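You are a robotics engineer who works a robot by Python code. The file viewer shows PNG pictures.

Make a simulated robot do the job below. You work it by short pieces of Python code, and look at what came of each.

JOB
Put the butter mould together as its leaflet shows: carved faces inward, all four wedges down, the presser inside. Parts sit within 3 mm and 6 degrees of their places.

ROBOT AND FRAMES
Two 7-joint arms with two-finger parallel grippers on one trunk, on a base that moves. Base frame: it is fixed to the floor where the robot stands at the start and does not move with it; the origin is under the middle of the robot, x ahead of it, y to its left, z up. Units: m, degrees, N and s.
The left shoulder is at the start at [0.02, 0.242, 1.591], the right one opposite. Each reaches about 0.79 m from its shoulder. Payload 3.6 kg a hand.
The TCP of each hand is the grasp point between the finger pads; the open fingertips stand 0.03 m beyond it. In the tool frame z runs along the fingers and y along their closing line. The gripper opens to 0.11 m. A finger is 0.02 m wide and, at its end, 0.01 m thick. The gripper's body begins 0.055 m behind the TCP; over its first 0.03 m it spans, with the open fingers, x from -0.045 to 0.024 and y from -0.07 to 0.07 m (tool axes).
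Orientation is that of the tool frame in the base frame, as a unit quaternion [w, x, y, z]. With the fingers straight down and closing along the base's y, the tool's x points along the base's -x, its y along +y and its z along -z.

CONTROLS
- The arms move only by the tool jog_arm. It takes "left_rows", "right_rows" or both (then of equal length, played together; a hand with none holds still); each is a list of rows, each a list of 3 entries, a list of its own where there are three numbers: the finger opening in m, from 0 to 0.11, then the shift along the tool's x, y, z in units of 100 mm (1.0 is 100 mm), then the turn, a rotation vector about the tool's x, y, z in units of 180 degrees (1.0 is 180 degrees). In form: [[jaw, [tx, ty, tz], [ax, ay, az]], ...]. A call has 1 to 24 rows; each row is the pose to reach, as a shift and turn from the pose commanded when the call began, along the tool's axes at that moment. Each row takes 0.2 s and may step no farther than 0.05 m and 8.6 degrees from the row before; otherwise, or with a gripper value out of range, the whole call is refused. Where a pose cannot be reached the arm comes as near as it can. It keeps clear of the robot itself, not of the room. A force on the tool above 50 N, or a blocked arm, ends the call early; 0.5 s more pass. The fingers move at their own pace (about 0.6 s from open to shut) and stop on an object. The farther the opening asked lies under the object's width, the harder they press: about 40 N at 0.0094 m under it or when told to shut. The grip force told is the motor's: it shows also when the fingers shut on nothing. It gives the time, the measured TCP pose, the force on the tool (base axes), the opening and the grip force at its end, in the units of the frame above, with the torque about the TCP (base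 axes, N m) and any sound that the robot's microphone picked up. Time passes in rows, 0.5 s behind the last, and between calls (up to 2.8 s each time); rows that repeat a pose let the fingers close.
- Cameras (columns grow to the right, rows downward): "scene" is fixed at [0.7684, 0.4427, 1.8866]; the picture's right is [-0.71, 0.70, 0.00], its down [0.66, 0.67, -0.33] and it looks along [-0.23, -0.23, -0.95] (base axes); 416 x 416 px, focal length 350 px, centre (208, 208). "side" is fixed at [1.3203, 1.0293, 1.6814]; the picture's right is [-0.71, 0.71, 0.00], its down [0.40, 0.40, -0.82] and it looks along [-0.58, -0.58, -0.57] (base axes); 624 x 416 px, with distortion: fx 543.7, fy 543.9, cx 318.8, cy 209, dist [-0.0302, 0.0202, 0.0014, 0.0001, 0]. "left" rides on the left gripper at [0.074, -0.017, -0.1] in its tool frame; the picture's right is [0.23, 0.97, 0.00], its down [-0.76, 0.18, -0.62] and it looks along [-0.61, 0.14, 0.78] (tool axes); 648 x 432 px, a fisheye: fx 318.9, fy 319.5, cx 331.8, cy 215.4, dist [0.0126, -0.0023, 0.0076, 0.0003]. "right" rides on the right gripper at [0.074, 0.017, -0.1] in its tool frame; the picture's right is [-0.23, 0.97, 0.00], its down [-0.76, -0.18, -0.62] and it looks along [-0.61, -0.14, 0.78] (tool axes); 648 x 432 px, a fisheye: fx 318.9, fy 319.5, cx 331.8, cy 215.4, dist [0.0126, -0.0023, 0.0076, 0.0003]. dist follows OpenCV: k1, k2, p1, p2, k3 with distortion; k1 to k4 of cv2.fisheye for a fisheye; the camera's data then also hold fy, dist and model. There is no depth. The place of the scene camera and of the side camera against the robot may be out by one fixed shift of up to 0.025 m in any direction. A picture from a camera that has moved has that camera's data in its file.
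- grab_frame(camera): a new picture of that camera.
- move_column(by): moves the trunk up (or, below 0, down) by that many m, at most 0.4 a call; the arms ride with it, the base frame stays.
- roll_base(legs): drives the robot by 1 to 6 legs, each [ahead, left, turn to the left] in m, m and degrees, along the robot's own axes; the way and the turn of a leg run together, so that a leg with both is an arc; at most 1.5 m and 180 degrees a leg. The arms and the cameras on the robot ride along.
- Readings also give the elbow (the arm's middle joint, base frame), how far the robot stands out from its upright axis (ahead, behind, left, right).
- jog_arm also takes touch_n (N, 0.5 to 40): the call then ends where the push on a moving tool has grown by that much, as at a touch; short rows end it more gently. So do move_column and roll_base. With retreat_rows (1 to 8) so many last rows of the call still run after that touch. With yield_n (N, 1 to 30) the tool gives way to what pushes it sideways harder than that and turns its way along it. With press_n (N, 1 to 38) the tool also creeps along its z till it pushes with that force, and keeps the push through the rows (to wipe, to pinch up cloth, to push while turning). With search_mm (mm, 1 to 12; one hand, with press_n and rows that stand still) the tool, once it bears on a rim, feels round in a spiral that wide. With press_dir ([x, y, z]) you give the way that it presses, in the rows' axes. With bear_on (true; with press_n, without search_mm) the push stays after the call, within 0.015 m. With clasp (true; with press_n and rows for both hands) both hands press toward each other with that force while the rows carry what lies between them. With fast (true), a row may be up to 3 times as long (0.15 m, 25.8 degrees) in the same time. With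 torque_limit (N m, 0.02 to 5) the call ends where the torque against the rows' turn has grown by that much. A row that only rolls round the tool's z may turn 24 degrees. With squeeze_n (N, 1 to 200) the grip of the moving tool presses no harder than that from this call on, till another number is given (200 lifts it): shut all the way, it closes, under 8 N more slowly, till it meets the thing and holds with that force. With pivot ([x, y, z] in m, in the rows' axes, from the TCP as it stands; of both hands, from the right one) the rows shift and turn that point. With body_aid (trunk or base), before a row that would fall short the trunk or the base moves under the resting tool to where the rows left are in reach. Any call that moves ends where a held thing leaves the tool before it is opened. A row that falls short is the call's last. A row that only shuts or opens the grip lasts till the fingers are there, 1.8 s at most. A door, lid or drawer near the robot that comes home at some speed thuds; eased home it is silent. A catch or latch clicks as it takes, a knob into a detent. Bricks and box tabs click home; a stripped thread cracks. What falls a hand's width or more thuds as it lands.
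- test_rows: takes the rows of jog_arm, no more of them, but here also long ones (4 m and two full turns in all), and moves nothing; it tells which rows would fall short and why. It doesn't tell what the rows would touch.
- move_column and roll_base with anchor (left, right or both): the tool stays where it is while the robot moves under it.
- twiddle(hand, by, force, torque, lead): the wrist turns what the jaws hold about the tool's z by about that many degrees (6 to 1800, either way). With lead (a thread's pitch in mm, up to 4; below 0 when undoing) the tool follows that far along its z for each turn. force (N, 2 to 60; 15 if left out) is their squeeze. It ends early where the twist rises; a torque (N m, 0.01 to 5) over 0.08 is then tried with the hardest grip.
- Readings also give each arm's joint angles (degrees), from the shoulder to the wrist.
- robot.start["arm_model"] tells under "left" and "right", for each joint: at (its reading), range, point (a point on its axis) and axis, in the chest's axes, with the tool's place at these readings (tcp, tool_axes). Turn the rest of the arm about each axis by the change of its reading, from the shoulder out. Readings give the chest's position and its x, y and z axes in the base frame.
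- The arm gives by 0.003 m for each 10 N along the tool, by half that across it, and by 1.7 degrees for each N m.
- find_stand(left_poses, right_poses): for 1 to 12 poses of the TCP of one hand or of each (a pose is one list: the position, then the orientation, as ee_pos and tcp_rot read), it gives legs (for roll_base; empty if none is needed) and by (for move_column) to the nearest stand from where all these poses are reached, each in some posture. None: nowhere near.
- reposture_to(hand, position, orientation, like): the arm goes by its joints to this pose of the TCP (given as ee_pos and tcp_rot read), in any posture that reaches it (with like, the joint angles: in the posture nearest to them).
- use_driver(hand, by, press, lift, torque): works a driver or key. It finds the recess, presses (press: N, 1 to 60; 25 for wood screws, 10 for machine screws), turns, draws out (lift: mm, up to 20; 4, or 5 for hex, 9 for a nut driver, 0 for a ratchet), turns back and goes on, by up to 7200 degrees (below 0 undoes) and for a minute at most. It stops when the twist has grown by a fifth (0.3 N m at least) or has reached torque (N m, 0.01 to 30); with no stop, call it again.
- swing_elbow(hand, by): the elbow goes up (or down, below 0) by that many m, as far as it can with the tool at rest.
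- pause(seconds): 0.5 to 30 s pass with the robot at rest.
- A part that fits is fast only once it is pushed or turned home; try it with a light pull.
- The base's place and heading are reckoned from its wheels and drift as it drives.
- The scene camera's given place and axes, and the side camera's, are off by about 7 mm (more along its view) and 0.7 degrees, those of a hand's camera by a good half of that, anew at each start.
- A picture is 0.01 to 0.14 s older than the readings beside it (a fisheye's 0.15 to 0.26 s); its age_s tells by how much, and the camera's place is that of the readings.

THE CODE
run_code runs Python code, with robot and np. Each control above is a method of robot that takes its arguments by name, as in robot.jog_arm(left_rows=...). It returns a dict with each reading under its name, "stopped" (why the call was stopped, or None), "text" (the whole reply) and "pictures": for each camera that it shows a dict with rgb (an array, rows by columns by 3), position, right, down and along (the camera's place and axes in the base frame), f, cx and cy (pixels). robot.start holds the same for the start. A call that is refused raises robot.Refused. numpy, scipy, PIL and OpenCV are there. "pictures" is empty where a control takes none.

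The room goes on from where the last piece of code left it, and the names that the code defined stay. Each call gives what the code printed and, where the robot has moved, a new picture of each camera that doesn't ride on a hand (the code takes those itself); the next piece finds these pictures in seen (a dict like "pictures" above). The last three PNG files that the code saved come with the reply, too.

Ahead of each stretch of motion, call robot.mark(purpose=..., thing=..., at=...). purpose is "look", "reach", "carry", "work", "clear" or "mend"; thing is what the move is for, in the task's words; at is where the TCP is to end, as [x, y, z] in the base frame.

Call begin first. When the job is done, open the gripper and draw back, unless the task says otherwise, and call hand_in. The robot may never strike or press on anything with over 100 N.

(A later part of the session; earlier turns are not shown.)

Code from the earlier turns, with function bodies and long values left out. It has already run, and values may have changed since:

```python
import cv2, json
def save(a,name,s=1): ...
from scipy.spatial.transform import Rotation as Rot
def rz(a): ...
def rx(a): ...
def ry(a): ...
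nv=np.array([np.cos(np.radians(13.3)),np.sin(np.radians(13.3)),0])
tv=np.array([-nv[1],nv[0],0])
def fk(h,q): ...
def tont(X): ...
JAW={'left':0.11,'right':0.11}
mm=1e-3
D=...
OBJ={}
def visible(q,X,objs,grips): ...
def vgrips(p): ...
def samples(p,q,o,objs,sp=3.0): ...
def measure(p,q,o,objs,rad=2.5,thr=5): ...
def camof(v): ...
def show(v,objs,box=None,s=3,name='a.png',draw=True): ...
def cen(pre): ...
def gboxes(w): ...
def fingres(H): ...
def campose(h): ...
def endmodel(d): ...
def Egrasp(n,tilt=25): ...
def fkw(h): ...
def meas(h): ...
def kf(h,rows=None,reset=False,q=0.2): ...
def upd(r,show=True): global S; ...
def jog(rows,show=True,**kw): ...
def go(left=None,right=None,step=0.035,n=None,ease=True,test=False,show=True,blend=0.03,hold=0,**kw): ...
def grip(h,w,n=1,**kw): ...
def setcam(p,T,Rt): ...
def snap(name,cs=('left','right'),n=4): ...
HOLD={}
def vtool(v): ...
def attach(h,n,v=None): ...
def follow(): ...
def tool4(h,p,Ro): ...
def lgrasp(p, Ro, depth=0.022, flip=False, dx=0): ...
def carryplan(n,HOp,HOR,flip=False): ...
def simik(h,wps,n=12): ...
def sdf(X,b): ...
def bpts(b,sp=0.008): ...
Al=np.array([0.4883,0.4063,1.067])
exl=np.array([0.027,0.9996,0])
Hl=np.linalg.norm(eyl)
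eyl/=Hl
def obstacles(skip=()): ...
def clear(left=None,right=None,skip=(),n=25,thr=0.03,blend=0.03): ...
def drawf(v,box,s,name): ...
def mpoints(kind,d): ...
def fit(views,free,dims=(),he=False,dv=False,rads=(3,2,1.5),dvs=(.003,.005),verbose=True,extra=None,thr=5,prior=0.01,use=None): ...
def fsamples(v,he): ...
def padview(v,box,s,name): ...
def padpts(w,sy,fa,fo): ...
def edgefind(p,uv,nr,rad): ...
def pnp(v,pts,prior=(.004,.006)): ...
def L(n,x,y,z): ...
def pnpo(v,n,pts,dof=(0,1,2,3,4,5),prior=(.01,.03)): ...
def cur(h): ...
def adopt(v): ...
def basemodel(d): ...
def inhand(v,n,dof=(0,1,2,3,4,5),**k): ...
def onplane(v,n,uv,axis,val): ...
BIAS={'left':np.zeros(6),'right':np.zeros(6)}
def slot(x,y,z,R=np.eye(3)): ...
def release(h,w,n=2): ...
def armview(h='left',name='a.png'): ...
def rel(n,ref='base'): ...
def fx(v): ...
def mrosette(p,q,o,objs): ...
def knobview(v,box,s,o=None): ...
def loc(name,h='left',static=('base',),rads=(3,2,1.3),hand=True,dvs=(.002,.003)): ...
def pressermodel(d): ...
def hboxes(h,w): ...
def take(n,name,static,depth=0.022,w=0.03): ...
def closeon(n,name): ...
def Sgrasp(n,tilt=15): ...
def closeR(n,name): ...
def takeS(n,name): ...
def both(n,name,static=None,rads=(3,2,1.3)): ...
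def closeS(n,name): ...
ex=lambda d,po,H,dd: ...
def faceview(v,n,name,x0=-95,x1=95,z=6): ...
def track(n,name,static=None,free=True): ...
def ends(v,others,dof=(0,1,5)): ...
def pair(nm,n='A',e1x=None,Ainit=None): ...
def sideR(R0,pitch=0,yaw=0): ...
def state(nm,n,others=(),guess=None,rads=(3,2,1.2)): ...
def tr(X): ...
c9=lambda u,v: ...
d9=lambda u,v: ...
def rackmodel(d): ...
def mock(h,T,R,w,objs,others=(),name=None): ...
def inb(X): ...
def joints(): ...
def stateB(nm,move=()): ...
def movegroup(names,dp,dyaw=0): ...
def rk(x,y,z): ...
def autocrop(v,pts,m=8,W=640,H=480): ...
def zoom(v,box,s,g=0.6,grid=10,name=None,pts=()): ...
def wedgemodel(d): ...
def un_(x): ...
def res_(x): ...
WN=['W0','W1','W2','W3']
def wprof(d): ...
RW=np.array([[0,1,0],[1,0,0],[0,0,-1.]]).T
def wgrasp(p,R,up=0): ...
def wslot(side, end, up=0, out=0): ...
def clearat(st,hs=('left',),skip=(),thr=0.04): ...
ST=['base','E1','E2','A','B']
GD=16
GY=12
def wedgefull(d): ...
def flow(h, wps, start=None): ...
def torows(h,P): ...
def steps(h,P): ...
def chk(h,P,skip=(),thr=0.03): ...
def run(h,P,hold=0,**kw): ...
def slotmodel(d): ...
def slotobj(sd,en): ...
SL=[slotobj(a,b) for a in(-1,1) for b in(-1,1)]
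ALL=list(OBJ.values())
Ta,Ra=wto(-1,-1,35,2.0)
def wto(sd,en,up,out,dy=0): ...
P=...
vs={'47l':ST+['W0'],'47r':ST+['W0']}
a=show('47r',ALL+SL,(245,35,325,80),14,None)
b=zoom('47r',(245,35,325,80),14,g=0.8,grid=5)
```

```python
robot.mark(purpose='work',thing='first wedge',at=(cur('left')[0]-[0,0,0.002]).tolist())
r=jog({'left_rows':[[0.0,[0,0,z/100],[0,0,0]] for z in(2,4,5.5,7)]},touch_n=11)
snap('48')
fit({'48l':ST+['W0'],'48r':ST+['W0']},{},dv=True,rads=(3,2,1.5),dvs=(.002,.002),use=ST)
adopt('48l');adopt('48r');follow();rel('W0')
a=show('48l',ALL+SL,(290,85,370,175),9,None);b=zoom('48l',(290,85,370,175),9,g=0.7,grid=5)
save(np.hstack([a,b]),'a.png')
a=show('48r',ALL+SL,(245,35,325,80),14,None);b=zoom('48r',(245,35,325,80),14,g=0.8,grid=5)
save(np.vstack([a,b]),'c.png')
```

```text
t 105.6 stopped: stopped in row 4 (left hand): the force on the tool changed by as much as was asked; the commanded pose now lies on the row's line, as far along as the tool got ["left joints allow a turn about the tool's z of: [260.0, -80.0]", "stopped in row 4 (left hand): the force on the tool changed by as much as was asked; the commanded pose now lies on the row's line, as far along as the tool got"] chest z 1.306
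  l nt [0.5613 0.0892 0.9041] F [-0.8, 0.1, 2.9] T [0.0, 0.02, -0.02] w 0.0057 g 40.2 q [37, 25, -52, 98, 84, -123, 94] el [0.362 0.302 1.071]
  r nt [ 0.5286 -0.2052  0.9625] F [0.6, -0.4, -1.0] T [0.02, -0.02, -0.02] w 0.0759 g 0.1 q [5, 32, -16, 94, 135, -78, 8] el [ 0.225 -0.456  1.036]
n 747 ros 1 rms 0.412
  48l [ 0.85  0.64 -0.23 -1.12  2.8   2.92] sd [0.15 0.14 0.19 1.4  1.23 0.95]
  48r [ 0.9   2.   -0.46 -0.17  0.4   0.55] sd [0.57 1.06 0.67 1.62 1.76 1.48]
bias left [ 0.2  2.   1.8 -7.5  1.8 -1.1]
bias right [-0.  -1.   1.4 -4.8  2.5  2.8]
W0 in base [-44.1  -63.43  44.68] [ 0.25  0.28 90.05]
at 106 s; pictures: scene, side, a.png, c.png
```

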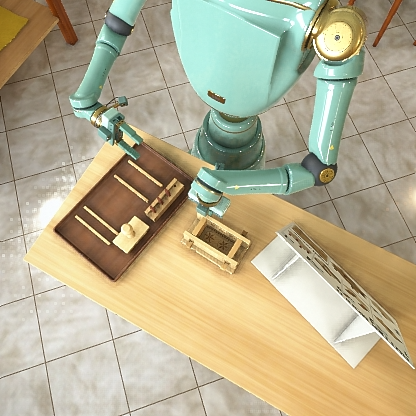

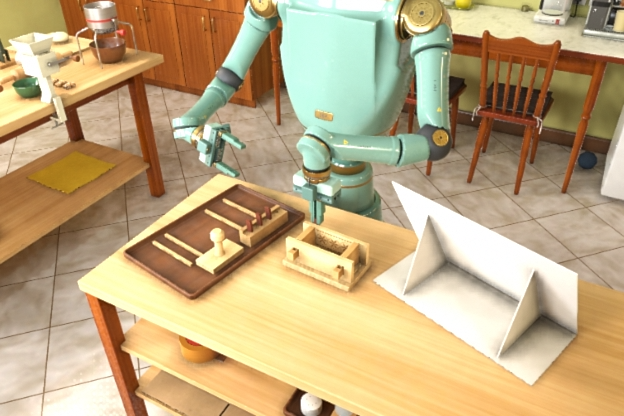

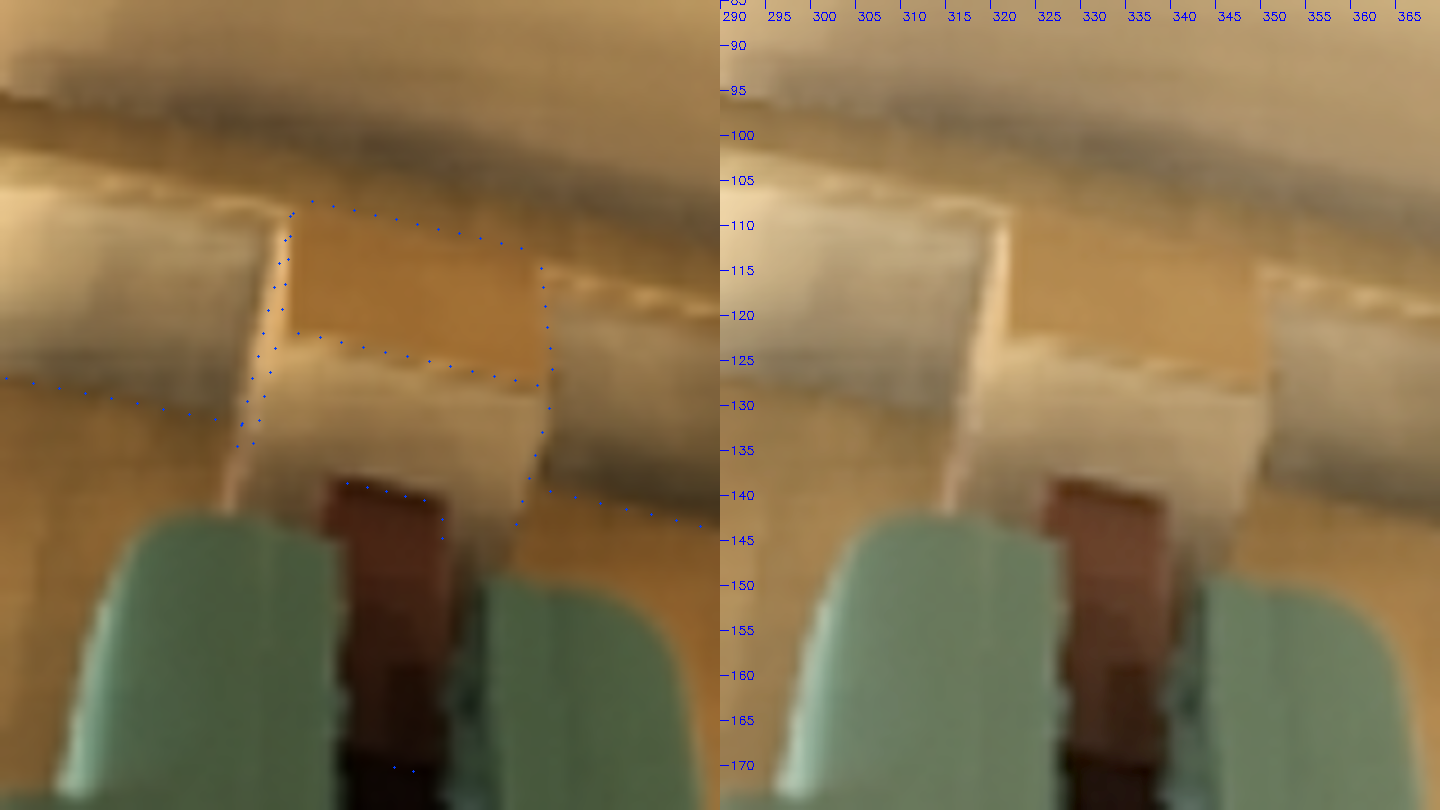

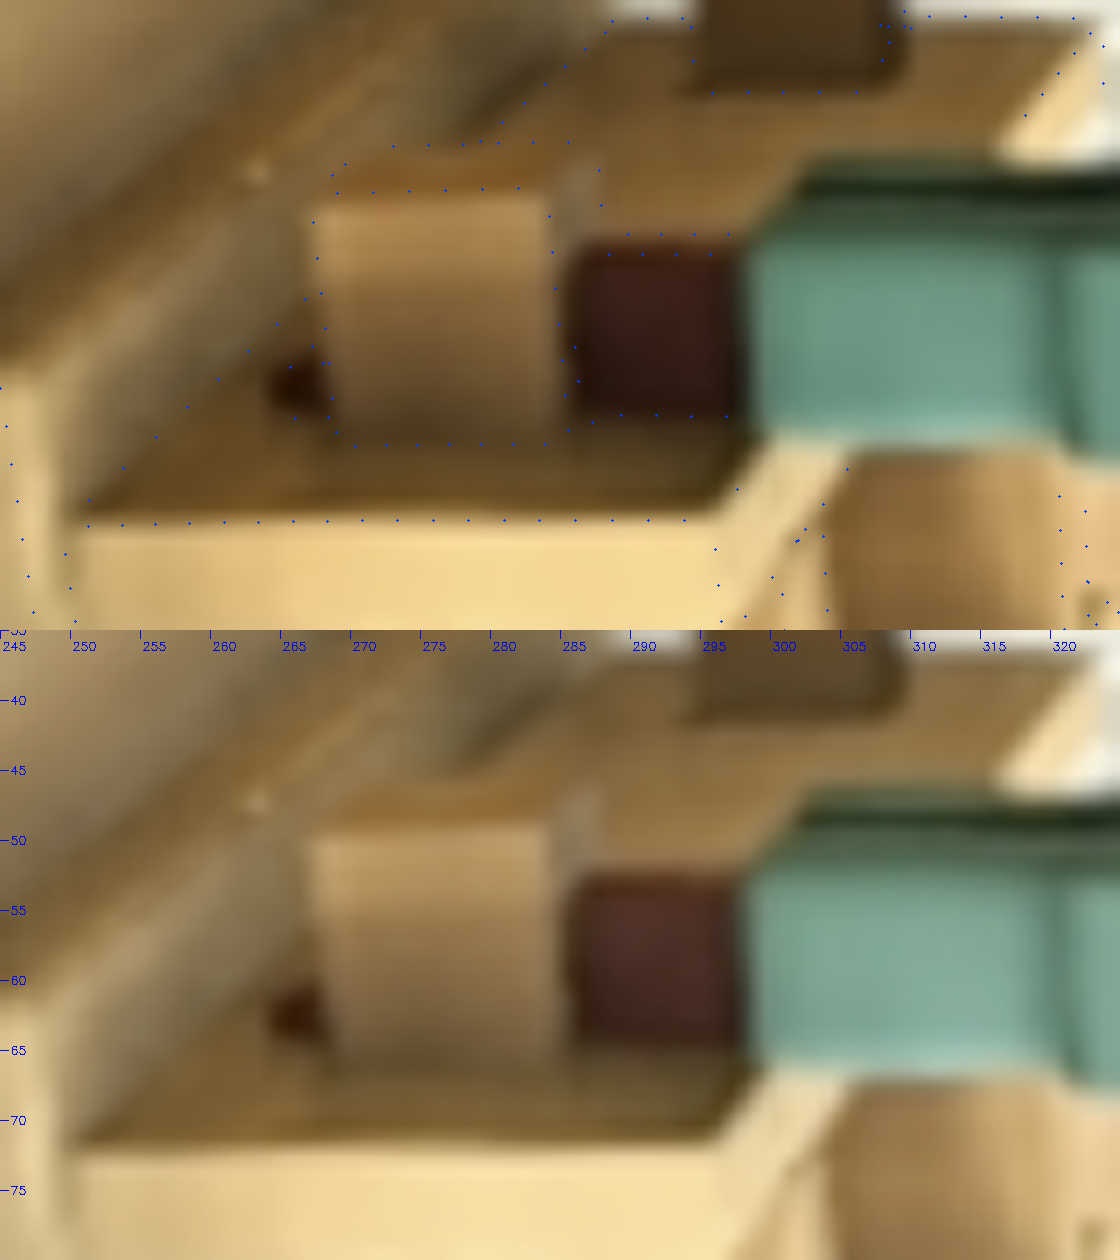

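```python
BM={h:BIAS[h].copy() for h in BIAS}
def wgraspL(p,R,lean=0,up=0,gy=None,gd=None):
    # lean>0: hand leans toward the head side (outward); pivot at fingertip-centre
    gy=GY if gy is None else gy;gd=GD if gd is None else gd
    Rl=rx(-lean)@RW;tip=np.array([0,gy,D['wh']-gd+up])*mm
    return p+R@(tip-Rl[:,2]*0.03),R@Rl
print(tont(Al),exl.round(3),eyl.round(3),Hl)
for lean,gy,gd in[(0,12,16),(-10,11,13),(-15,11,12),(-20,11,12),(20,10,16),(30,9,16),(35,9,16),(45,8,16)]:
    print('lean',lean)
    for up in(40,20,0):
        T,R=wgraspL(*wslot(-1,1,up,1),lean,0,gy,gd);clearat({'left':(T,R,0.006)},skip=WN)
    for w in('W1','W3'):
        T,R=wgraspL(OBJ[w]['p'],OBJ[w]['R'],lean,0,gy,gd);print(w,end='');clearat({'left':(T,R,0.018),'right':cur('right')+(0.076,)},skip=[w])
```

```text
[0.56867245 0.28306929 1.067     ] [0.027 1.    0.   ] [-0.495  0.013 -0.869] 0.3038754079154567
lean 0
    [('l.body', 'leaflet', -1.7)]
    [('l.body', 'leaflet', -0.1), ('l.tips', 'A', 20.2), ('l.tips', 'E1', 25.2), ('l.fing', 'A', 36.1), ('l.wrist', 'leaflet', 36.8), ('l.fing', 'E1', 39.0)]
    [('l.body', 'leaflet', 1.6), ('l.tips', 'A', 3.3), ('l.tips', 'E1', 15.8), ('l.fing', 'A', 16.3), ('l.fing', 'E1', 22.2), ('l.wrist', 'leaflet', 25.6)]
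W1    [('l.fing', 'W2', 7.9), ('l.tips', 'rack', 10.8), ('l.tips', 'W2', 13.8), ('l.fing', 'rack', 26.6)]
W3    [('l.fing', 'W2', 7.7), ('l.tips', 'rack', 10.9), ('l.tips', 'W2', 13.7), ('l.fing', 'rack', 26.8)]
lean -10
    [('l.body', 'leaflet', -1.4)]
    [('l.body', 'leaflet', 3.4), ('l.tips', 'A', 21.3), ('l.tips', 'E1', 25.7), ('l.fing', 'A', 36.9), ('l.fing', 'E1', 38.6)]
    [('l.tips', 'A', 2.7), ('l.body', 'leaflet', 13.3), ('l.tips', 'E1', 14.9), ('l.fing', 'A', 16.9), ('l.fing', 'E1', 20.7), ('l.wrist', 'leaflet', 27.4)]
W1    [('l.fing', 'W2', 8.2), ('l.tips', 'rack', 11.9), ('l.tips', 'W2', 13.8), ('l.fing', 'rack', 27.4), ('l.body', 'r.tips', 37.9)]
W3    [('l.fing', 'W2', 8.0), ('l.tips', 'rack', 12.0), ('l.tips', 'W2', 13.7), ('l.fing', 'rack', 27.5)]
lean -15
    [('l.body', 'leaflet', 4.5)]
    [('l.body', 'leaflet', 14.0), ('l.tips', 'A', 21.5), ('l.tips', 'E1', 26.0), ('l.fing', 'A', 36.8), ('l.fing', 'E1', 38.1)]
    [('l.tips', 'A', 3.0), ('l.tips', 'E1', 15.1), ('l.fing', 'A', 16.8), ('l.fing', 'E1', 19.9), ('l.body', 'leaflet', 23.9), ('l.wrist', 'leaflet', 29.5)]
W1    [('l.fing', 'W2', 8.3), ('l.tips', 'rack', 12.1), ('l.tips', 'W2', 13.8), ('l.body', 'r.tips', 22.7), ('l.fing', 'rack', 27.1), ('l.wrist', 'r.tips', 29.4), ('l.wrist', 'r.fing', 31.7), ('l.body', 'r.fing', 34.0)]
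W3    [('l.fing', 'W2', 8.2), ('l.tips', 'rack', 12.2), ('l.tips', 'W2', 13.7), ('l.fing', 'rack', 27.3)]
lean -20
    [('l.body', 'leaflet', 16.9)]
    [('l.tips', 'A', 20.7), ('l.tips', 'E1', 25.4), ('l.body', 'leaflet', 25.5), ('l.fing', 'A', 35.5), ('l.fing', 'E1', 36.6)]
    [('l.tips', 'A', 3.0), ('l.tips', 'E1', 14.5), ('l.fing', 'A', 15.5), ('l.fing', 'E1', 18.2), ('l.body', 'leaflet', 33.1), ('l.wrist', 'leaflet', 35.1)]
W1    [('l.body', 'r.tips', 7.5), ('l.fing', 'W2', 8.1), ('l.tips', 'rack', 11.3), ('l.tips', 'W2', 13.8), ('l.wrist', 'r.fing', 14.2), ('l.wrist', 'r.tips', 16.8), ('l.body', 'r.fing', 17.4), ('l.fing', 'rack', 25.8)]
W3    [('l.fing', 'W2', 8.0), ('l.tips', 'rack', 11.4), ('l.tips', 'W2', 13.7), ('l.fing', 'rack', 26.0)]
lean 20
    [('l.body', 'leaflet', 1.1)]
    [('l.body', 'leaflet', 1.7), ('l.tips', 'A', 22.6), ('l.tips', 'E1', 27.2), ('l.fing', 'A', 38.6)]
    [('l.body', 'leaflet', 3.0), ('l.tips', 'A', 3.9), ('l.tips', 'E1', 14.7), ('l.fing', 'A', 19.8), ('l.fing', 'E1', 26.9)]
W1    [('l.fing', 'W2', 7.9), ('l.tips', 'rack', 13.6), ('l.tips', 'W2', 13.8), ('l.fing', 'rack', 29.4)]
W3    [('l.fing', 'W2', 7.7), ('l.tips', 'W2', 13.7), ('l.tips', 'rack', 13.8), ('l.fing', 'rack', 29.7)]
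lean 30
    [('l.body', 'leaflet', 3.2), ('l.tips', 'A', 39.8)]
    [('l.body', 'leaflet', 4.9), ('l.tips', 'A', 22.5), ('l.tips', 'E1', 28.4), ('l.fing', 'A', 38.5)]
    [('l.tips', 'A', 5.2), ('l.body', 'leaflet', 6.1), ('l.tips', 'E1', 13.6), ('l.fing', 'A', 21.1), ('l.fing', 'E1', 27.6)]
W1    [('l.fing', 'W2', 8.2), ('l.tips', 'rack', 13.7), ('l.tips', 'W2', 13.8), ('l.cam', 'W0', 24.4), ('l.fing', 'rack', 28.7)]
W3    [('l.fing', 'W2', 8.1), ('l.tips', 'W2', 13.7), ('l.tips', 'rack', 13.9), ('l.fing', 'rack', 28.8)]
lean 35
    [('l.body', 'leaflet', 4.6), ('l.tips', 'A', 38.9)]
    [('l.body', 'leaflet', 6.1), ('l.tips', 'A', 22.3), ('l.tips', 'E1', 29.3), ('l.fing', 'A', 38.2)]
    [('l.tips', 'A', 6.0), ('l.body', 'leaflet', 7.5), ('l.tips', 'E1', 12.9), ('l.fing', 'A', 21.9), ('l.fing', 'E1', 26.2)]
W1    [('l.fing', 'W2', 8.4), ('l.cam', 'W0', 11.8), ('l.tips', 'rack', 13.6), ('l.tips', 'W2', 13.8), ('l.fing', 'rack', 27.3), ('l.cam', 'A', 28.4), ('l.cam', 'E2', 28.4)]
W3    [('l.fing', 'W2', 8.3), ('l.tips', 'rack', 13.6), ('l.tips', 'W2', 13.7), ('l.fing', 'rack', 27.3), ('l.cam', 'E2', 27.7), ('l.cam', 'B', 28.1)]
lean 45
    [('l.body', 'leaflet', 7.3), ('l.tips', 'A', 36.7)]
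    [('l.body', 'leaflet', 8.5), ('l.tips', 'A', 20.8), ('l.tips', 'E1', 29.4), ('l.fing', 'A', 36.8)]
    [('l.tips', 'A', 7.3), ('l.body', 'leaflet', 9.9), ('l.tips', 'E1', 11.5), ('l.fing', 'A', 22.8), ('l.fing', 'E1', 23.2)]
W1    [('l.cam', 'W0', -2.1), ('l.cam', 'E2', 2.4), ('l.cam', 'A', 2.4), ('l.fing', 'W2', 8.2), ('l.tips', 'rack', 12.1), ('l.tips', 'W2', 13.8), ('l.fing', 'rack', 24.2)]
W3    [('l.cam', 'E2', 1.6), ('l.cam', 'B', 2.0), ('l.fing', 'W2', 8.1), ('l.tips', 'rack', 12.2), ('l.tips', 'W2', 13.7), ('l.fing', 'rack', 24.2), ('l.cam', 'A', 37.4)]
at 106 s; pictures: none, as the robot has not moved
```

```python
RW2=np.diag([-1,1,-1.])
def wgrasp2(p,R,up=0,lean=10,gd=13):
    Rl=ry(-lean)@RW2;tip=np.array([1.0,D['ww']/2,D['wh']-gd+up])*mm
    return p+R@(tip-Rl[:,2]*0.03),R@Rl
hb=HOLD.pop('left');jb=JAW['left'];JAW['left']=0.026
T,R=cur('left')
Th,Rh=wgrasp2(OBJ['W1']['p'],OBJ['W1']['R'],26)
Tg,Rg=wgrasp2(OBJ['W1']['p'],OBJ['W1']['R'],0);Tu=wgrasp2(OBJ['W1']['p'],OBJ['W1']['R'],40)[0]
Ts,Rs=wgrasp2(*wslot(-1,1,40,4));Td=wgrasp2(*wslot(-1,1,0,1))[0]
for TT,RR,w in[(Tg,Rg,0.026),(Ts,Rs,0.016),(Td,Rs,0.016),(Td,Rs,0.03)]: print(tont(TT).round(3));clearat({'left':(TT,RR,w),'right':cur('right')+(0.076,)},skip=['W1'],thr=0.06)
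seq=[(T+[0,0,0.03],R),(Th+[0,0,0.015],Rh),(Th,Rh),(Tg,Rg),(Tu,Rg)]
from scipy.spatial.transform import Slerp
sl=Slerp([0,1],Rot.from_matrix([Rg,Rs]))
for f in np.linspace(.125,1,8): seq.append((Tu*(1-f)+Ts*f+[0,0,0.01*np.sin(np.pi*f)]-nv*0.03*np.sin(np.pi*f),sl(f).as_matrix()))
seq+=[(Td,Rs)]
print(robot.test_rows(left_rows=torows('left',[(a,b,0.026) for a,b in seq]))['text'])
simik('left',seq,n=40)
HOLD['left']=hb;JAW['left']=jb
```

```text
[ 0.57  -0.061  0.888]
    [('l.tips', 'rack', 11.2), ('l.tips', 'W2', 22.5), ('l.fing', 'W2', 25.8), ('l.fing', 'rack', 27.0), ('l.body', 'r.tips', 32.8), ('l.body', 'r.fing', 48.8), ('l.tips', 'table', 54.3), ('l.tips', 'W3', 58.0)]
[0.562 0.213 0.948]
    [('l.tips', 'A', 41.2), ('l.tips', 'E1', 41.5), ('l.body', 'leaflet', 41.9), ('l.fing', 'E1', 56.8), ('l.fing', 'A', 56.9)]
[0.565 0.213 0.908]
    [('l.tips', 'A', 1.2), ('l.tips', 'E1', 3.9), ('l.fing', 'A', 16.9), ('l.fing', 'E1', 17.1), ('l.body', 'leaflet', 48.7), ('l.tips', 'base', 55.8)]
[0.565 0.213 0.908]
    [('l.tips', 'A', 1.2), ('l.tips', 'E1', 1.4), ('l.fing', 'A', 16.9), ('l.fing', 'E1', 17.1), ('l.body', 'leaflet', 48.7), ('l.tips', 'base', 55.7), ('l.fing', 'B', 56.7)]
left hand would fall short: row 13, 14 (row 13: joint 3, 7 at its end (1 is at the shoulder); short by 0.027 m and 9.0 degrees; another posture of the arm reaches the last pose; with body_aid the robot looks for a place from which the rows are in reach)
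left err 0.0158 [  90.   40. -126.  100.   94.  -73.  172.] elbow [0.439 0.37  1.274]
at 106 s; pictures: scene, side
```

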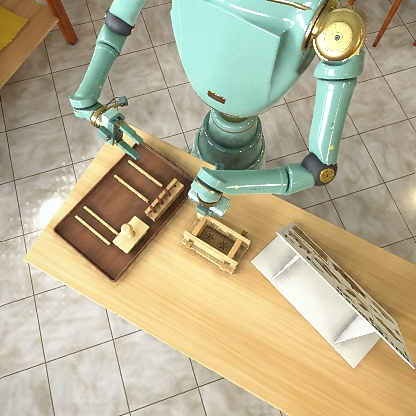

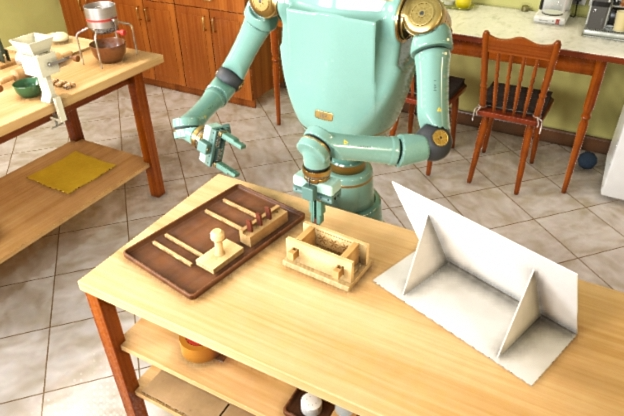

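```python
follow()
T,R=cur('left')
robot.mark(purpose='clear',thing='first wedge',at=(T+[0,0,0.025]).tolist())
release('left',0.02,1);del HOLD['left']
BRK=np.array([1.3,-0.5,0.2,-5.0,-0.6,1.0])*1e-3   # registration at the rack
def xb(T,R,B):
    d=BIAS['left']-B;return T+d[:3],cv2.Rodrigues(d[3:].copy())[0]@R
T,R=cur('left')
Th,Rh=xb(*wgrasp(OBJ['W3']['p'],OBJ['W3']['R'],27),BRK)
P=flow('left',[(T+[0,0,0.026],R,2,0.02),(T+[0,0,0.036]-0.03*tv+0.012*nv,rz(-18)@R,3,0.02),(Th+[0,0,0.008]+0.006*tv,rz(7)@Rh,10,0.02),(Th,Rh,2,0.02)])
chk('left',P)
robot.mark(purpose='reach',thing='second wedge',at=Th.tolist())
r=run('left',P,hold=2)
BIAS['left']=BRK.copy();snap('49')
WR=['W1','W2','W3']
fit({'49l':WR+['rack','P']},{},dv=True,rads=(5,3,2,1.5),dvs=(.003,.003),use=WR+['rack'])
ALL=list(OBJ.values())
show('49l',ALL,(130,40,520,270),3.3,'a.png');
show('49r',ALL,(200,0,380,150),6,'b.png');
```

```text
17 rows; mm [13, 12, 7, 13, 13, 13, 15, 16, 17, 17, 16, 15, 12, 9, 6, 5, 4] deg [0.0, 0.0, 3.2, 7.2, 7.5, 6.8, 7.4, 7.8, 8.0, 8.0, 7.8, 7.4, 6.8, 6.0, 4.9, 4.3, 2.7]
clearances: [('l.tips', 'A', (2.0), 0.0), ('l.tips', 'W0', (6.4), 0.0), ('l.fing', 'W0', (6.5), 0.0), ('l.tips', 'W3', (13.8), 1.0), ('l.tips', 'E2', (14.2), 0.0), ('l.fing', 'A', (16.2), 0.0), ('l.tips', 'W2', (17.4), 1.0), ('l.fing', 'E2', (21.5), 0.0), ('l.fing', 'W3', (29.0), 1.0), ('l.fing', 'W2', (29.3), 1.0)]
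every row is in reach
t 110.2 stopped: None ["left joints allow a turn about the tool's z of: [160.0, -190.0]"] chest z 1.3064
  l nt [ 0.646  -0.0652  0.9112] F [-0.3, -0.5, 0.3] T [0.01, 0.02, 0.03] w 0.02 g 0.0 q [57, -7, -62, 52, 76, -112, -10] el [0.442 0.124 1.129]
  r nt [ 0.529  -0.2052  0.9622] F [-0.3, 0.1, 0.8] T [-0.02, 0.0, 0.01] w 0.0759 g 0.0 q [5, 32, -16, 94, 135, -78, 8] el [ 0.225 -0.456  1.036]
n 388 ros 0 rms 0.302
  49l [-0.03  1.56  0.41 -1.9   2.19  2.43] sd [0.14 0.2  0.23 2.61 1.81 1.03]
at 110 s; pictures: scene, side, a.png, b.png
```

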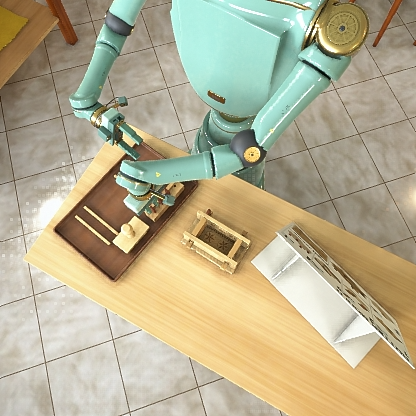

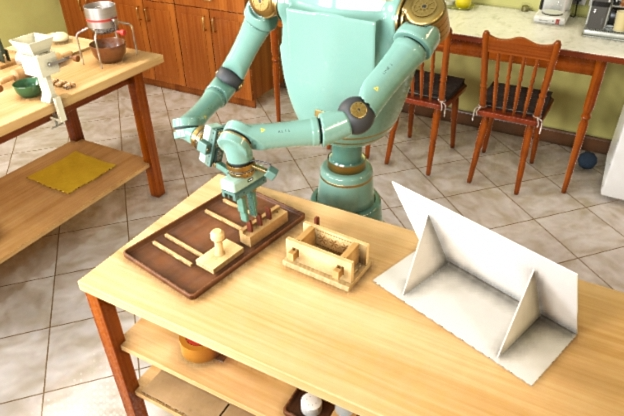

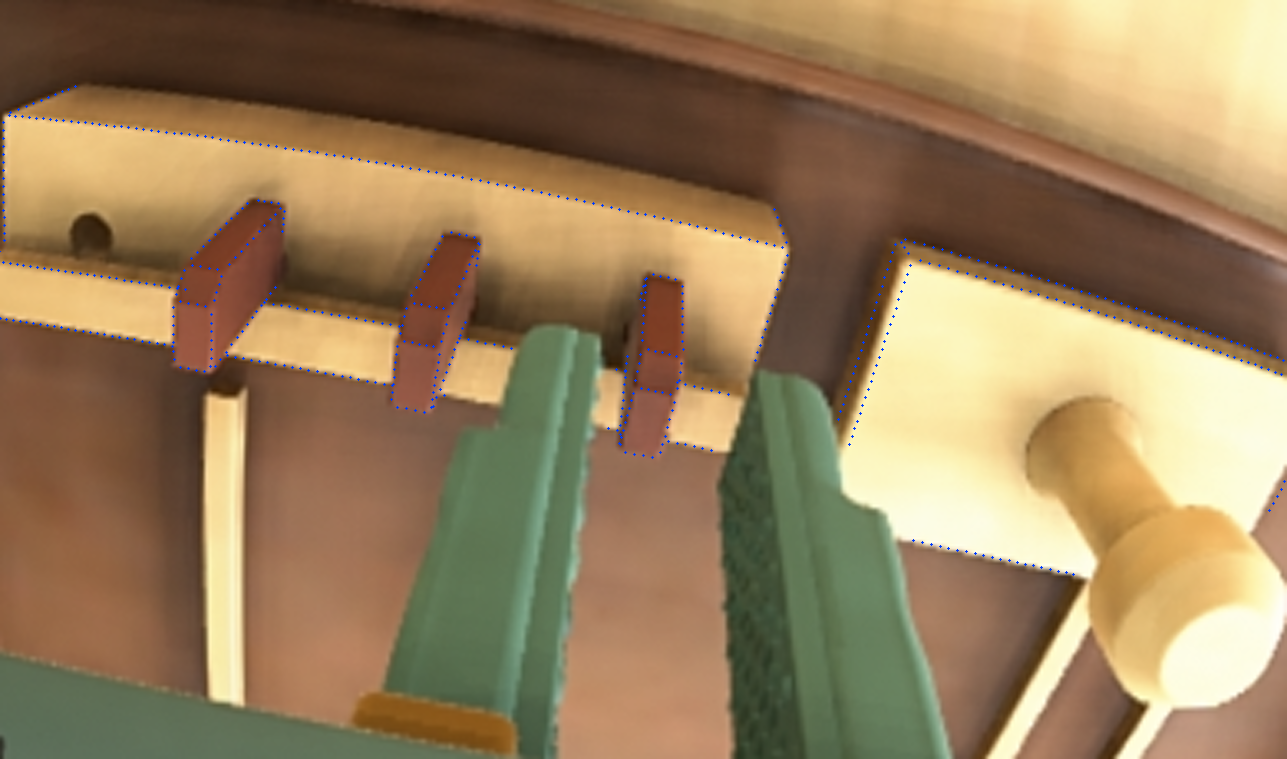

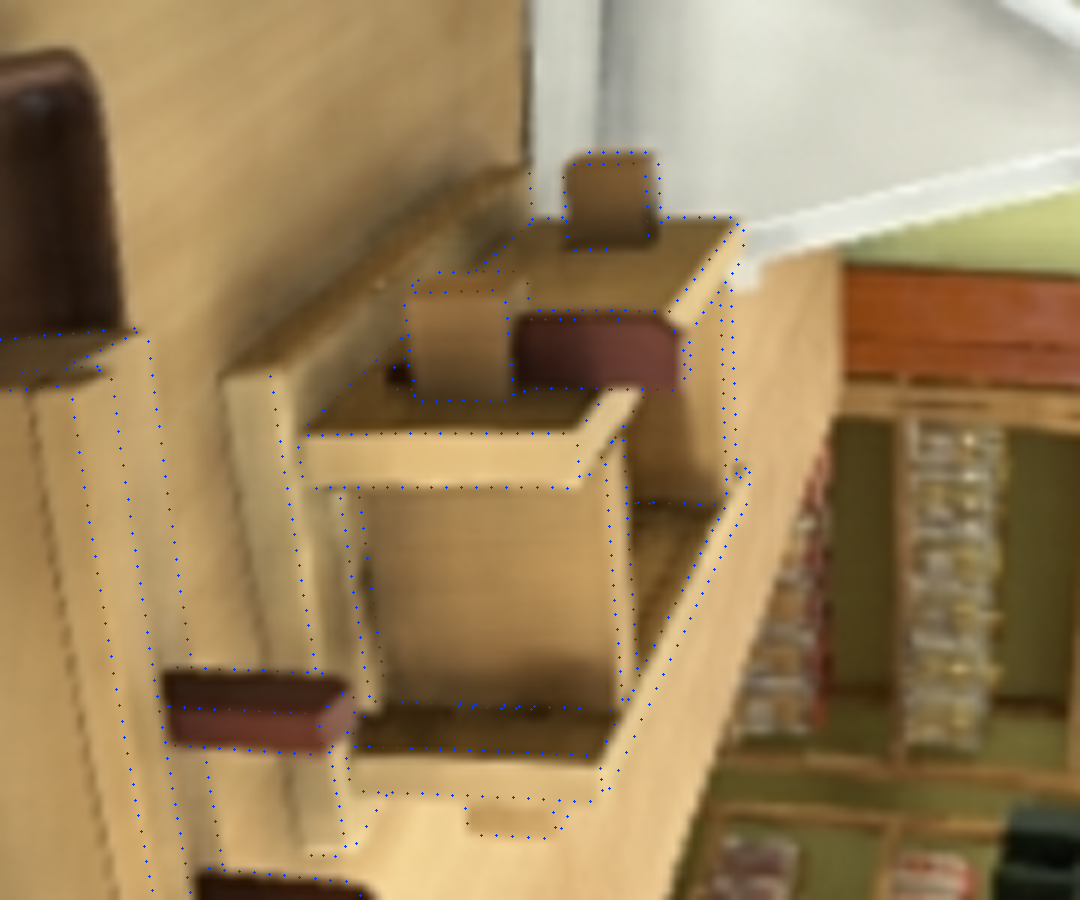

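```python
adopt('49l')
Tg,Rg=wgrasp(OBJ['W3']['p'],OBJ['W3']['R'])
robot.mark(purpose='reach',thing='second wedge',at=Tg.tolist())
r=go(left=[(Tg,Rg,0.016)],n=3,show=False)
r=grip('left',0.0,1)
snap('50')
fit({'50l':WR+['rack']},{},dv=True,rads=(3,2,1.5),dvs=(.002,.003),use=['W1','W2','rack'])
adopt('50l');attach('left','W3','50l')
show('50l',ALL,(200,80,460,250),4.8,'a.png')
OBJ['W3']['k']='wedgef'
T,R=cur('left')
Ts,Rs=xb(*wto(1,-1,38,3.5,-0.3),BM['left'])
P=flow('left',[(T-R[:,2]*0.036,R,3),(T+[0,0,0.055]+0.028*tv+0.008*nv,rz(-14)@R,3),(Ts+[0,0,0.004]-0.012*tv+0.005*nv,rz(8)@Rs,9),(Ts,Rs,2)])
chk('left',P)
```

```text
bias left [ 1.3  1.1  0.6 -6.9  1.6  3.4]
t 111.8 stopped: None ["left joints allow a turn about the tool's z of: [160.0, -190.0]"] chest z 1.3064
  l nt [ 0.6442 -0.0662  0.8867] F [0.3, -0.1, 0.3] T [-0.02, 0.02, -0.04] w 0.0056 g 40.5 q [56, -8, -64, 47, 72, -106, -14] el [0.439 0.118 1.129]
  r nt [ 0.5289 -0.2052  0.9623] F [-0.4, 0.0, -0.4] T [0.01, 0.04, -0.02] w 0.0759 g 0.1 q [5, 32, -16, 94, 135, -78, 8] el [ 0.225 -0.456  1.036]
n 368 ros 0 rms 0.272
  50l [-0.4  -0.57  0.06 -1.95  0.88 -1.07] sd [0.11 0.14 0.21 2.51 1.71 0.96]
bias left [ 0.9  0.5  0.7 -8.8  2.5  2.4]
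in hand [-11.39   0.36  49.29] [1.7984e+02 3.0000e-02 9.0120e+01]
17 rows; mm [10, 14, 11, 10, 14, 13, 12, 13, 14, 15, 15, 14, 12, 10, 8, 7, 6] deg [0.0, 0.0, 0.0, 2.4, 5.5, 6.0, 5.9, 6.8, 7.4, 7.8, 7.8, 7.6, 7.2, 6.4, 5.4, 4.9, 3.1]
clearances: [('l.held', 'rack', (-7.1), 0.0), ('l.held', 'table', (4.0), 0.0), ('l.held', 'B', (4.1), 1.0), ('l.held', 'E2', (5.2), 1.0), ('l.tips', 'rack', (11.4), 0.0), ('l.fing', 'W2', (13.6), 0.0), ('l.tips', 'W2', (19.5), 0.03), ('l.fing', 'rack', (27.3), 0.0), ('l.held', 'W2', (29.4), 0.04)]
every row is in reach
at 112 s; pictures: scene, side, a.png
```

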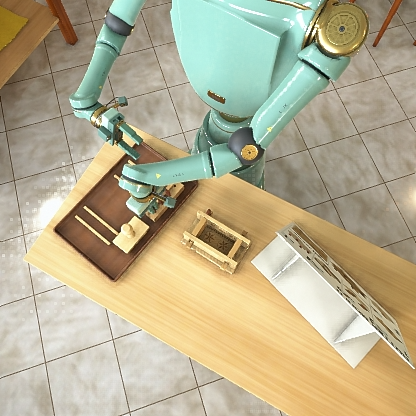

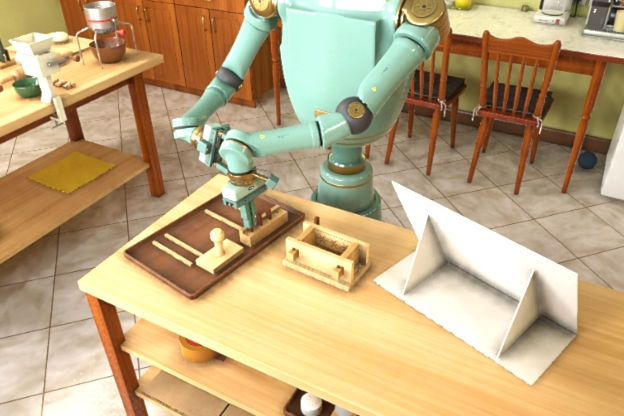

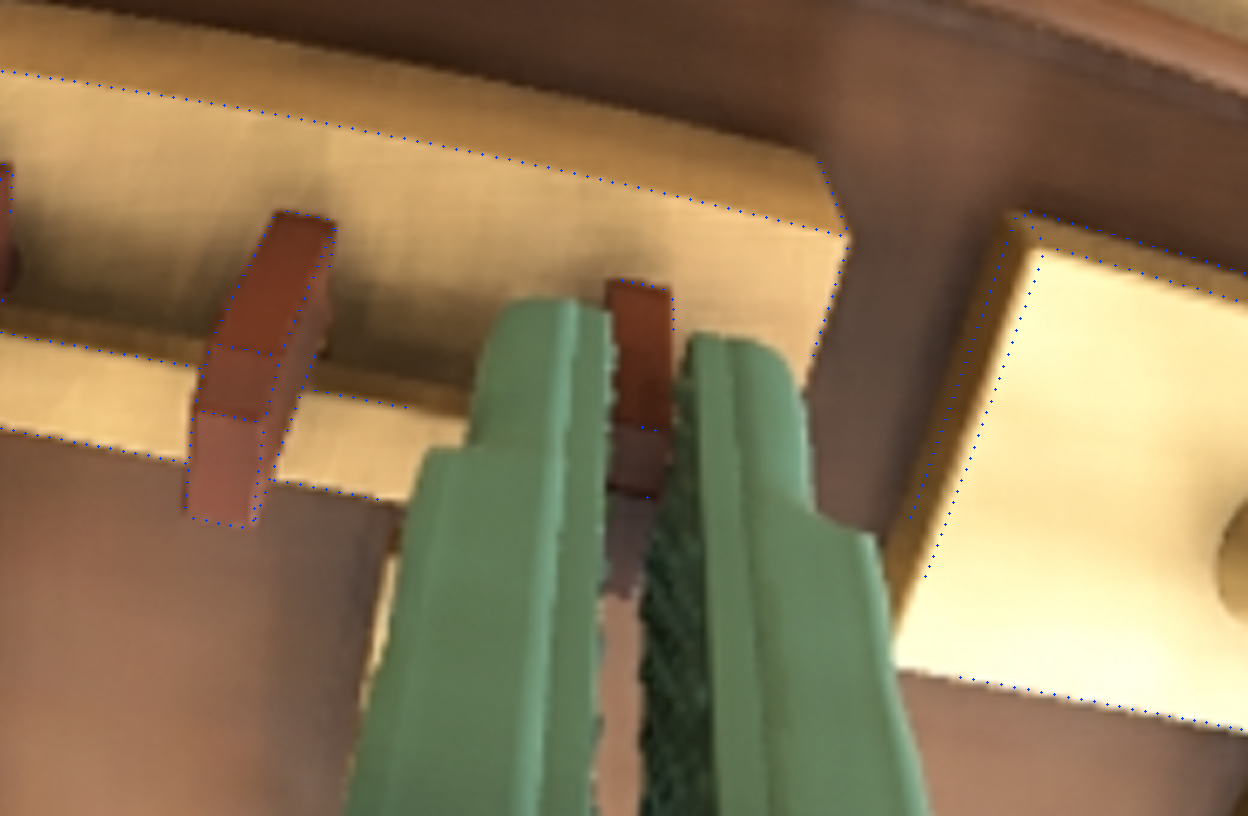

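```python
n_,p_,R_=HOLD['left'];HOLD['left']=(n_,np.array([p_[0],-0.18e-3,p_[2]]),RW.T.copy());follow()
Ts,Rs=xb(*wto(1,-1,37.5,4.5,-0.3),BM['left'])
P=flow('left',[(T-R[:,2]*0.036,R,3),(T+[0,0,0.055]+0.028*tv+0.008*nv,rz(-14)@R,3),(Ts+[0,0,0.004]-0.012*tv+0.005*nv,rz(8)@Rs,9),(Ts,Rs,2)])
robot.mark(purpose='carry',thing='second wedge',at=wto(1,-1,0,0.6)[0].tolist())
r=run('left',P,hold=2)
BIAS['left']=BM['left'].copy();follow()
def lookm(k,w,rads=(5,3,2,1.5),dvs=(.003,.004),box=(300,90,360,170),s=12):
    global ALL
    snap(k);others=[n for n in WN if OBJ[n]['k']=='wedgef']
    fit({k+'l':ST+others},{},dv=True,rads=rads,dvs=dvs,use=ST);adopt(k+'l');follow();rel(w)
    ALL=list(OBJ.values())
    a=show(k+'l',ALL+SL,box,s,None);b=zoom(k+'l',box,s,g=0.7,grid=5);save(np.hstack([a,b]),'a.png')
lookm('51','W3')
show('51l',ALL+SL,(100,40,420,270),4,'b.png');
```

```text
t 115.7 stopped: None ["left joints allow a turn about the tool's z of: [70.0, -270.0]"] chest z 1.3064
  l nt [0.6786 0.0878 0.9427] F [-0.7, -1.3, -0.8] T [-0.02, -0.02, -0.03] w 0.0056 g 40.1 q [56, 17, -56, 69, 87, -115, -102] el [0.441 0.253 1.133]
  r nt [ 0.5289 -0.2051  0.9623] F [-0.5, -1.3, -0.1] T [-0.01, -0.02, -0.03] w 0.0759 g 0.1 q [5, 32, -16, 94, 135, -78, 8] el [ 0.225 -0.456  1.036]
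n 571 ros 2 rms 0.429
  51l [ 1.26 -0.37 -0.15  3.75 -7.32  2.9 ] sd [0.16 0.3  0.29 2.13 1.44 1.24]
bias left [ 1.5  1.6  1.7 -3.7 -5.6  1.8]
W3 in base [ 51.44 -64.09  81.84] [  0.51   0.14 -89.72]
at 116 s; pictures: scene, side, a.png, b.png
```

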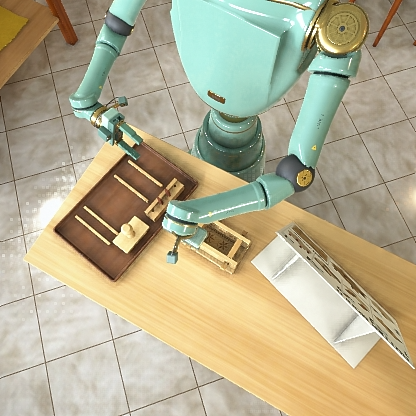

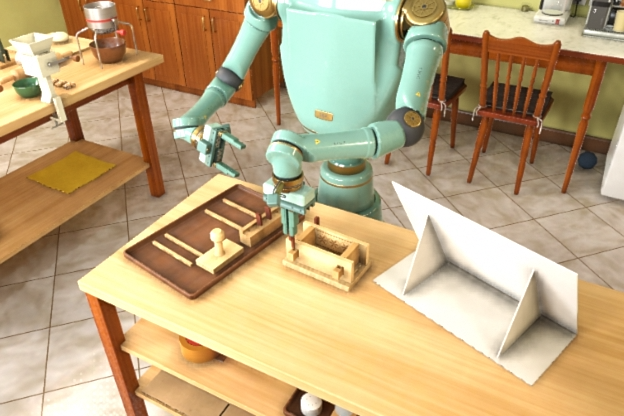

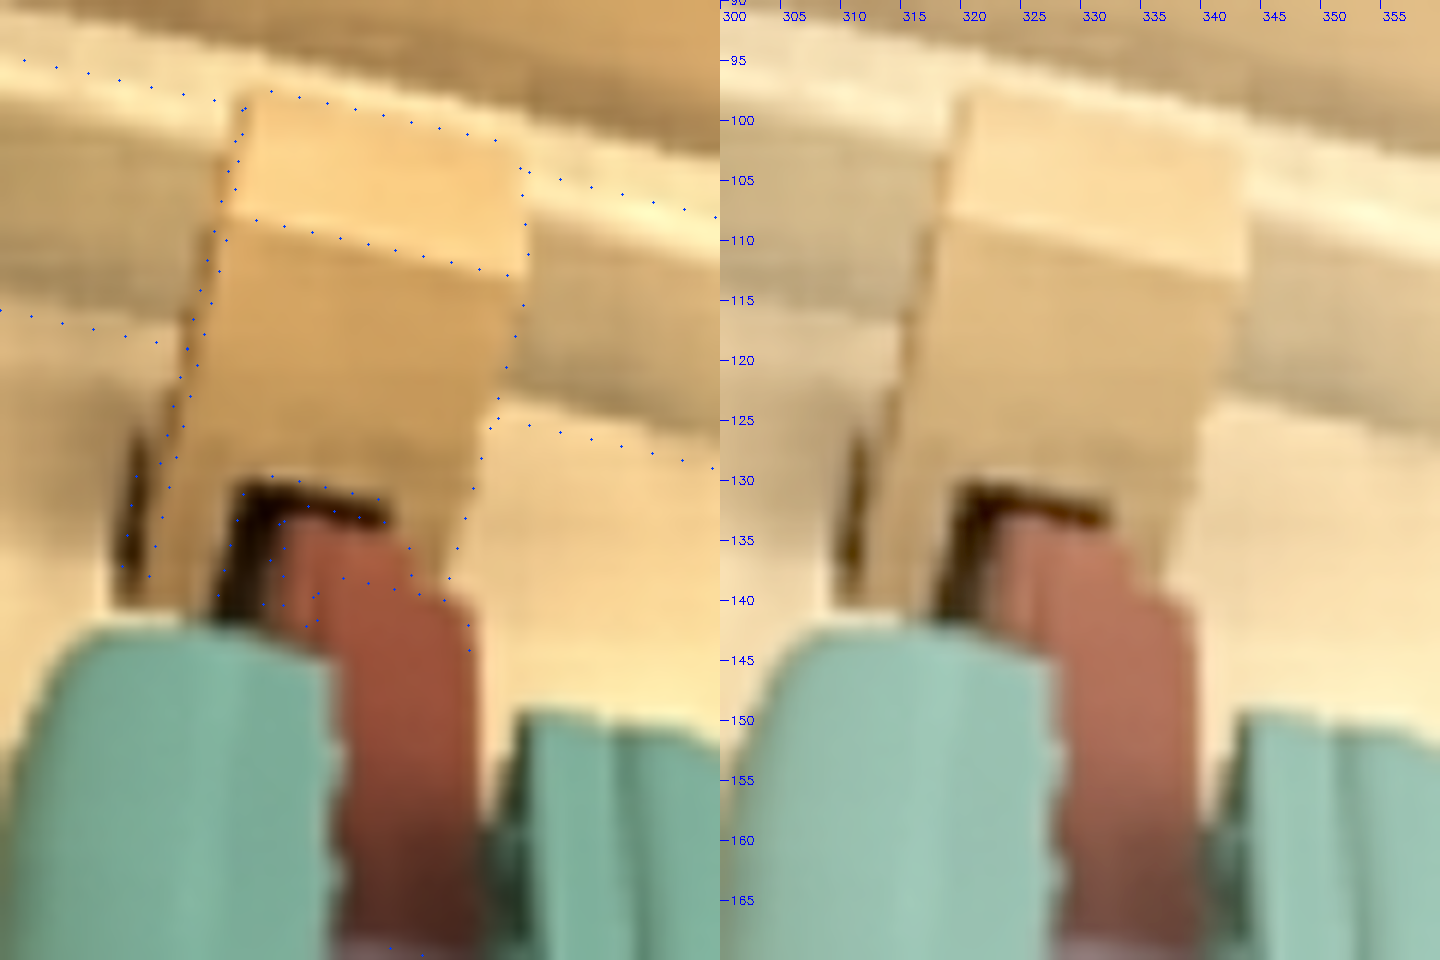

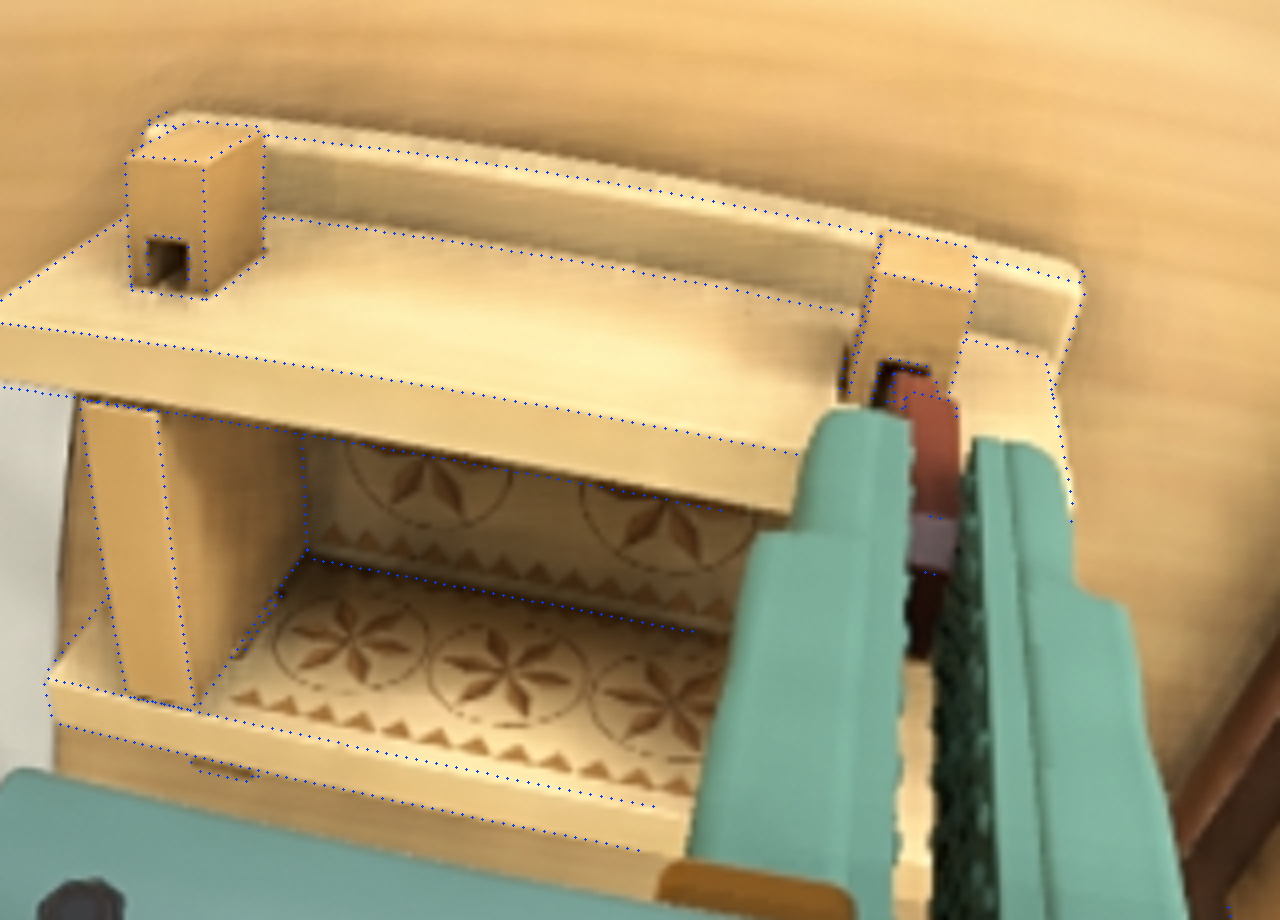

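```python
P=[wto(1,-1,u,o,0.3)+(0.0,) for u,o in[(35,2.4),(32.5,2.2),(29,2.0),(24,1.8),(19,1.6),(14,1.3),(9,1.0),(4,0.8),(1,0.7),(-1.5,0.7),(-4,0.7)]]
r=run('left',P,touch_n=7)
follow();rel('W3')
lookm('52','W3',rads=(3,2,1.5),dvs=(.002,.002),box=(290,85,370,175),s=9)
show('52r',ALL,(200,60,380,180),6,'b.png');
```

```text
t 118.6 stopped: stopped in row 11 (left hand): the force on the tool changed by as much as was asked; the commanded pose now lies on the row's line, as far along as the tool got ["left joints allow a turn about the tool's z of: [60.0, -310.0]", "stopped in row 11 (left hand): the force on the tool changed by as much as was asked; the commanded pose now lies on the row's line, as far along as the tool got"] chest z 1.3063
  l nt [0.6735 0.0898 0.9066] F [0.6, -0.6, 2.0] T [-0.01, 0.0, 0.02] w 0.0056 g 40.0 q [54, 16, -57, 65, 82, -109, -108] el [0.432 0.249 1.121]
  r nt [ 0.5287 -0.2051  0.9624] F [-0.4, 0.7, 0.0] T [0.03, 0.02, -0.01] w 0.0759 g 0.1 q [5, 32, -16, 94, 135, -78, 8] el [ 0.225 -0.456  1.036]
W3 in base [ 46.62 -61.28  45.03] [  0.21  -0.16 -90.06]
n 524 ros 2 rms 0.5
  52l [-0.08 -1.79  0.16  0.48 -2.89 -1.76] sd [0.12 0.16 0.22 1.58 1.17 0.89]
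bias left [ 1.4 -0.2  1.8 -3.3 -8.5  0.1]
W3 in base [ 46.28 -63.    45.16] [  0.38  -0.17 -90.16]
at 119 s; pictures: scene, side, a.png, b.png
```

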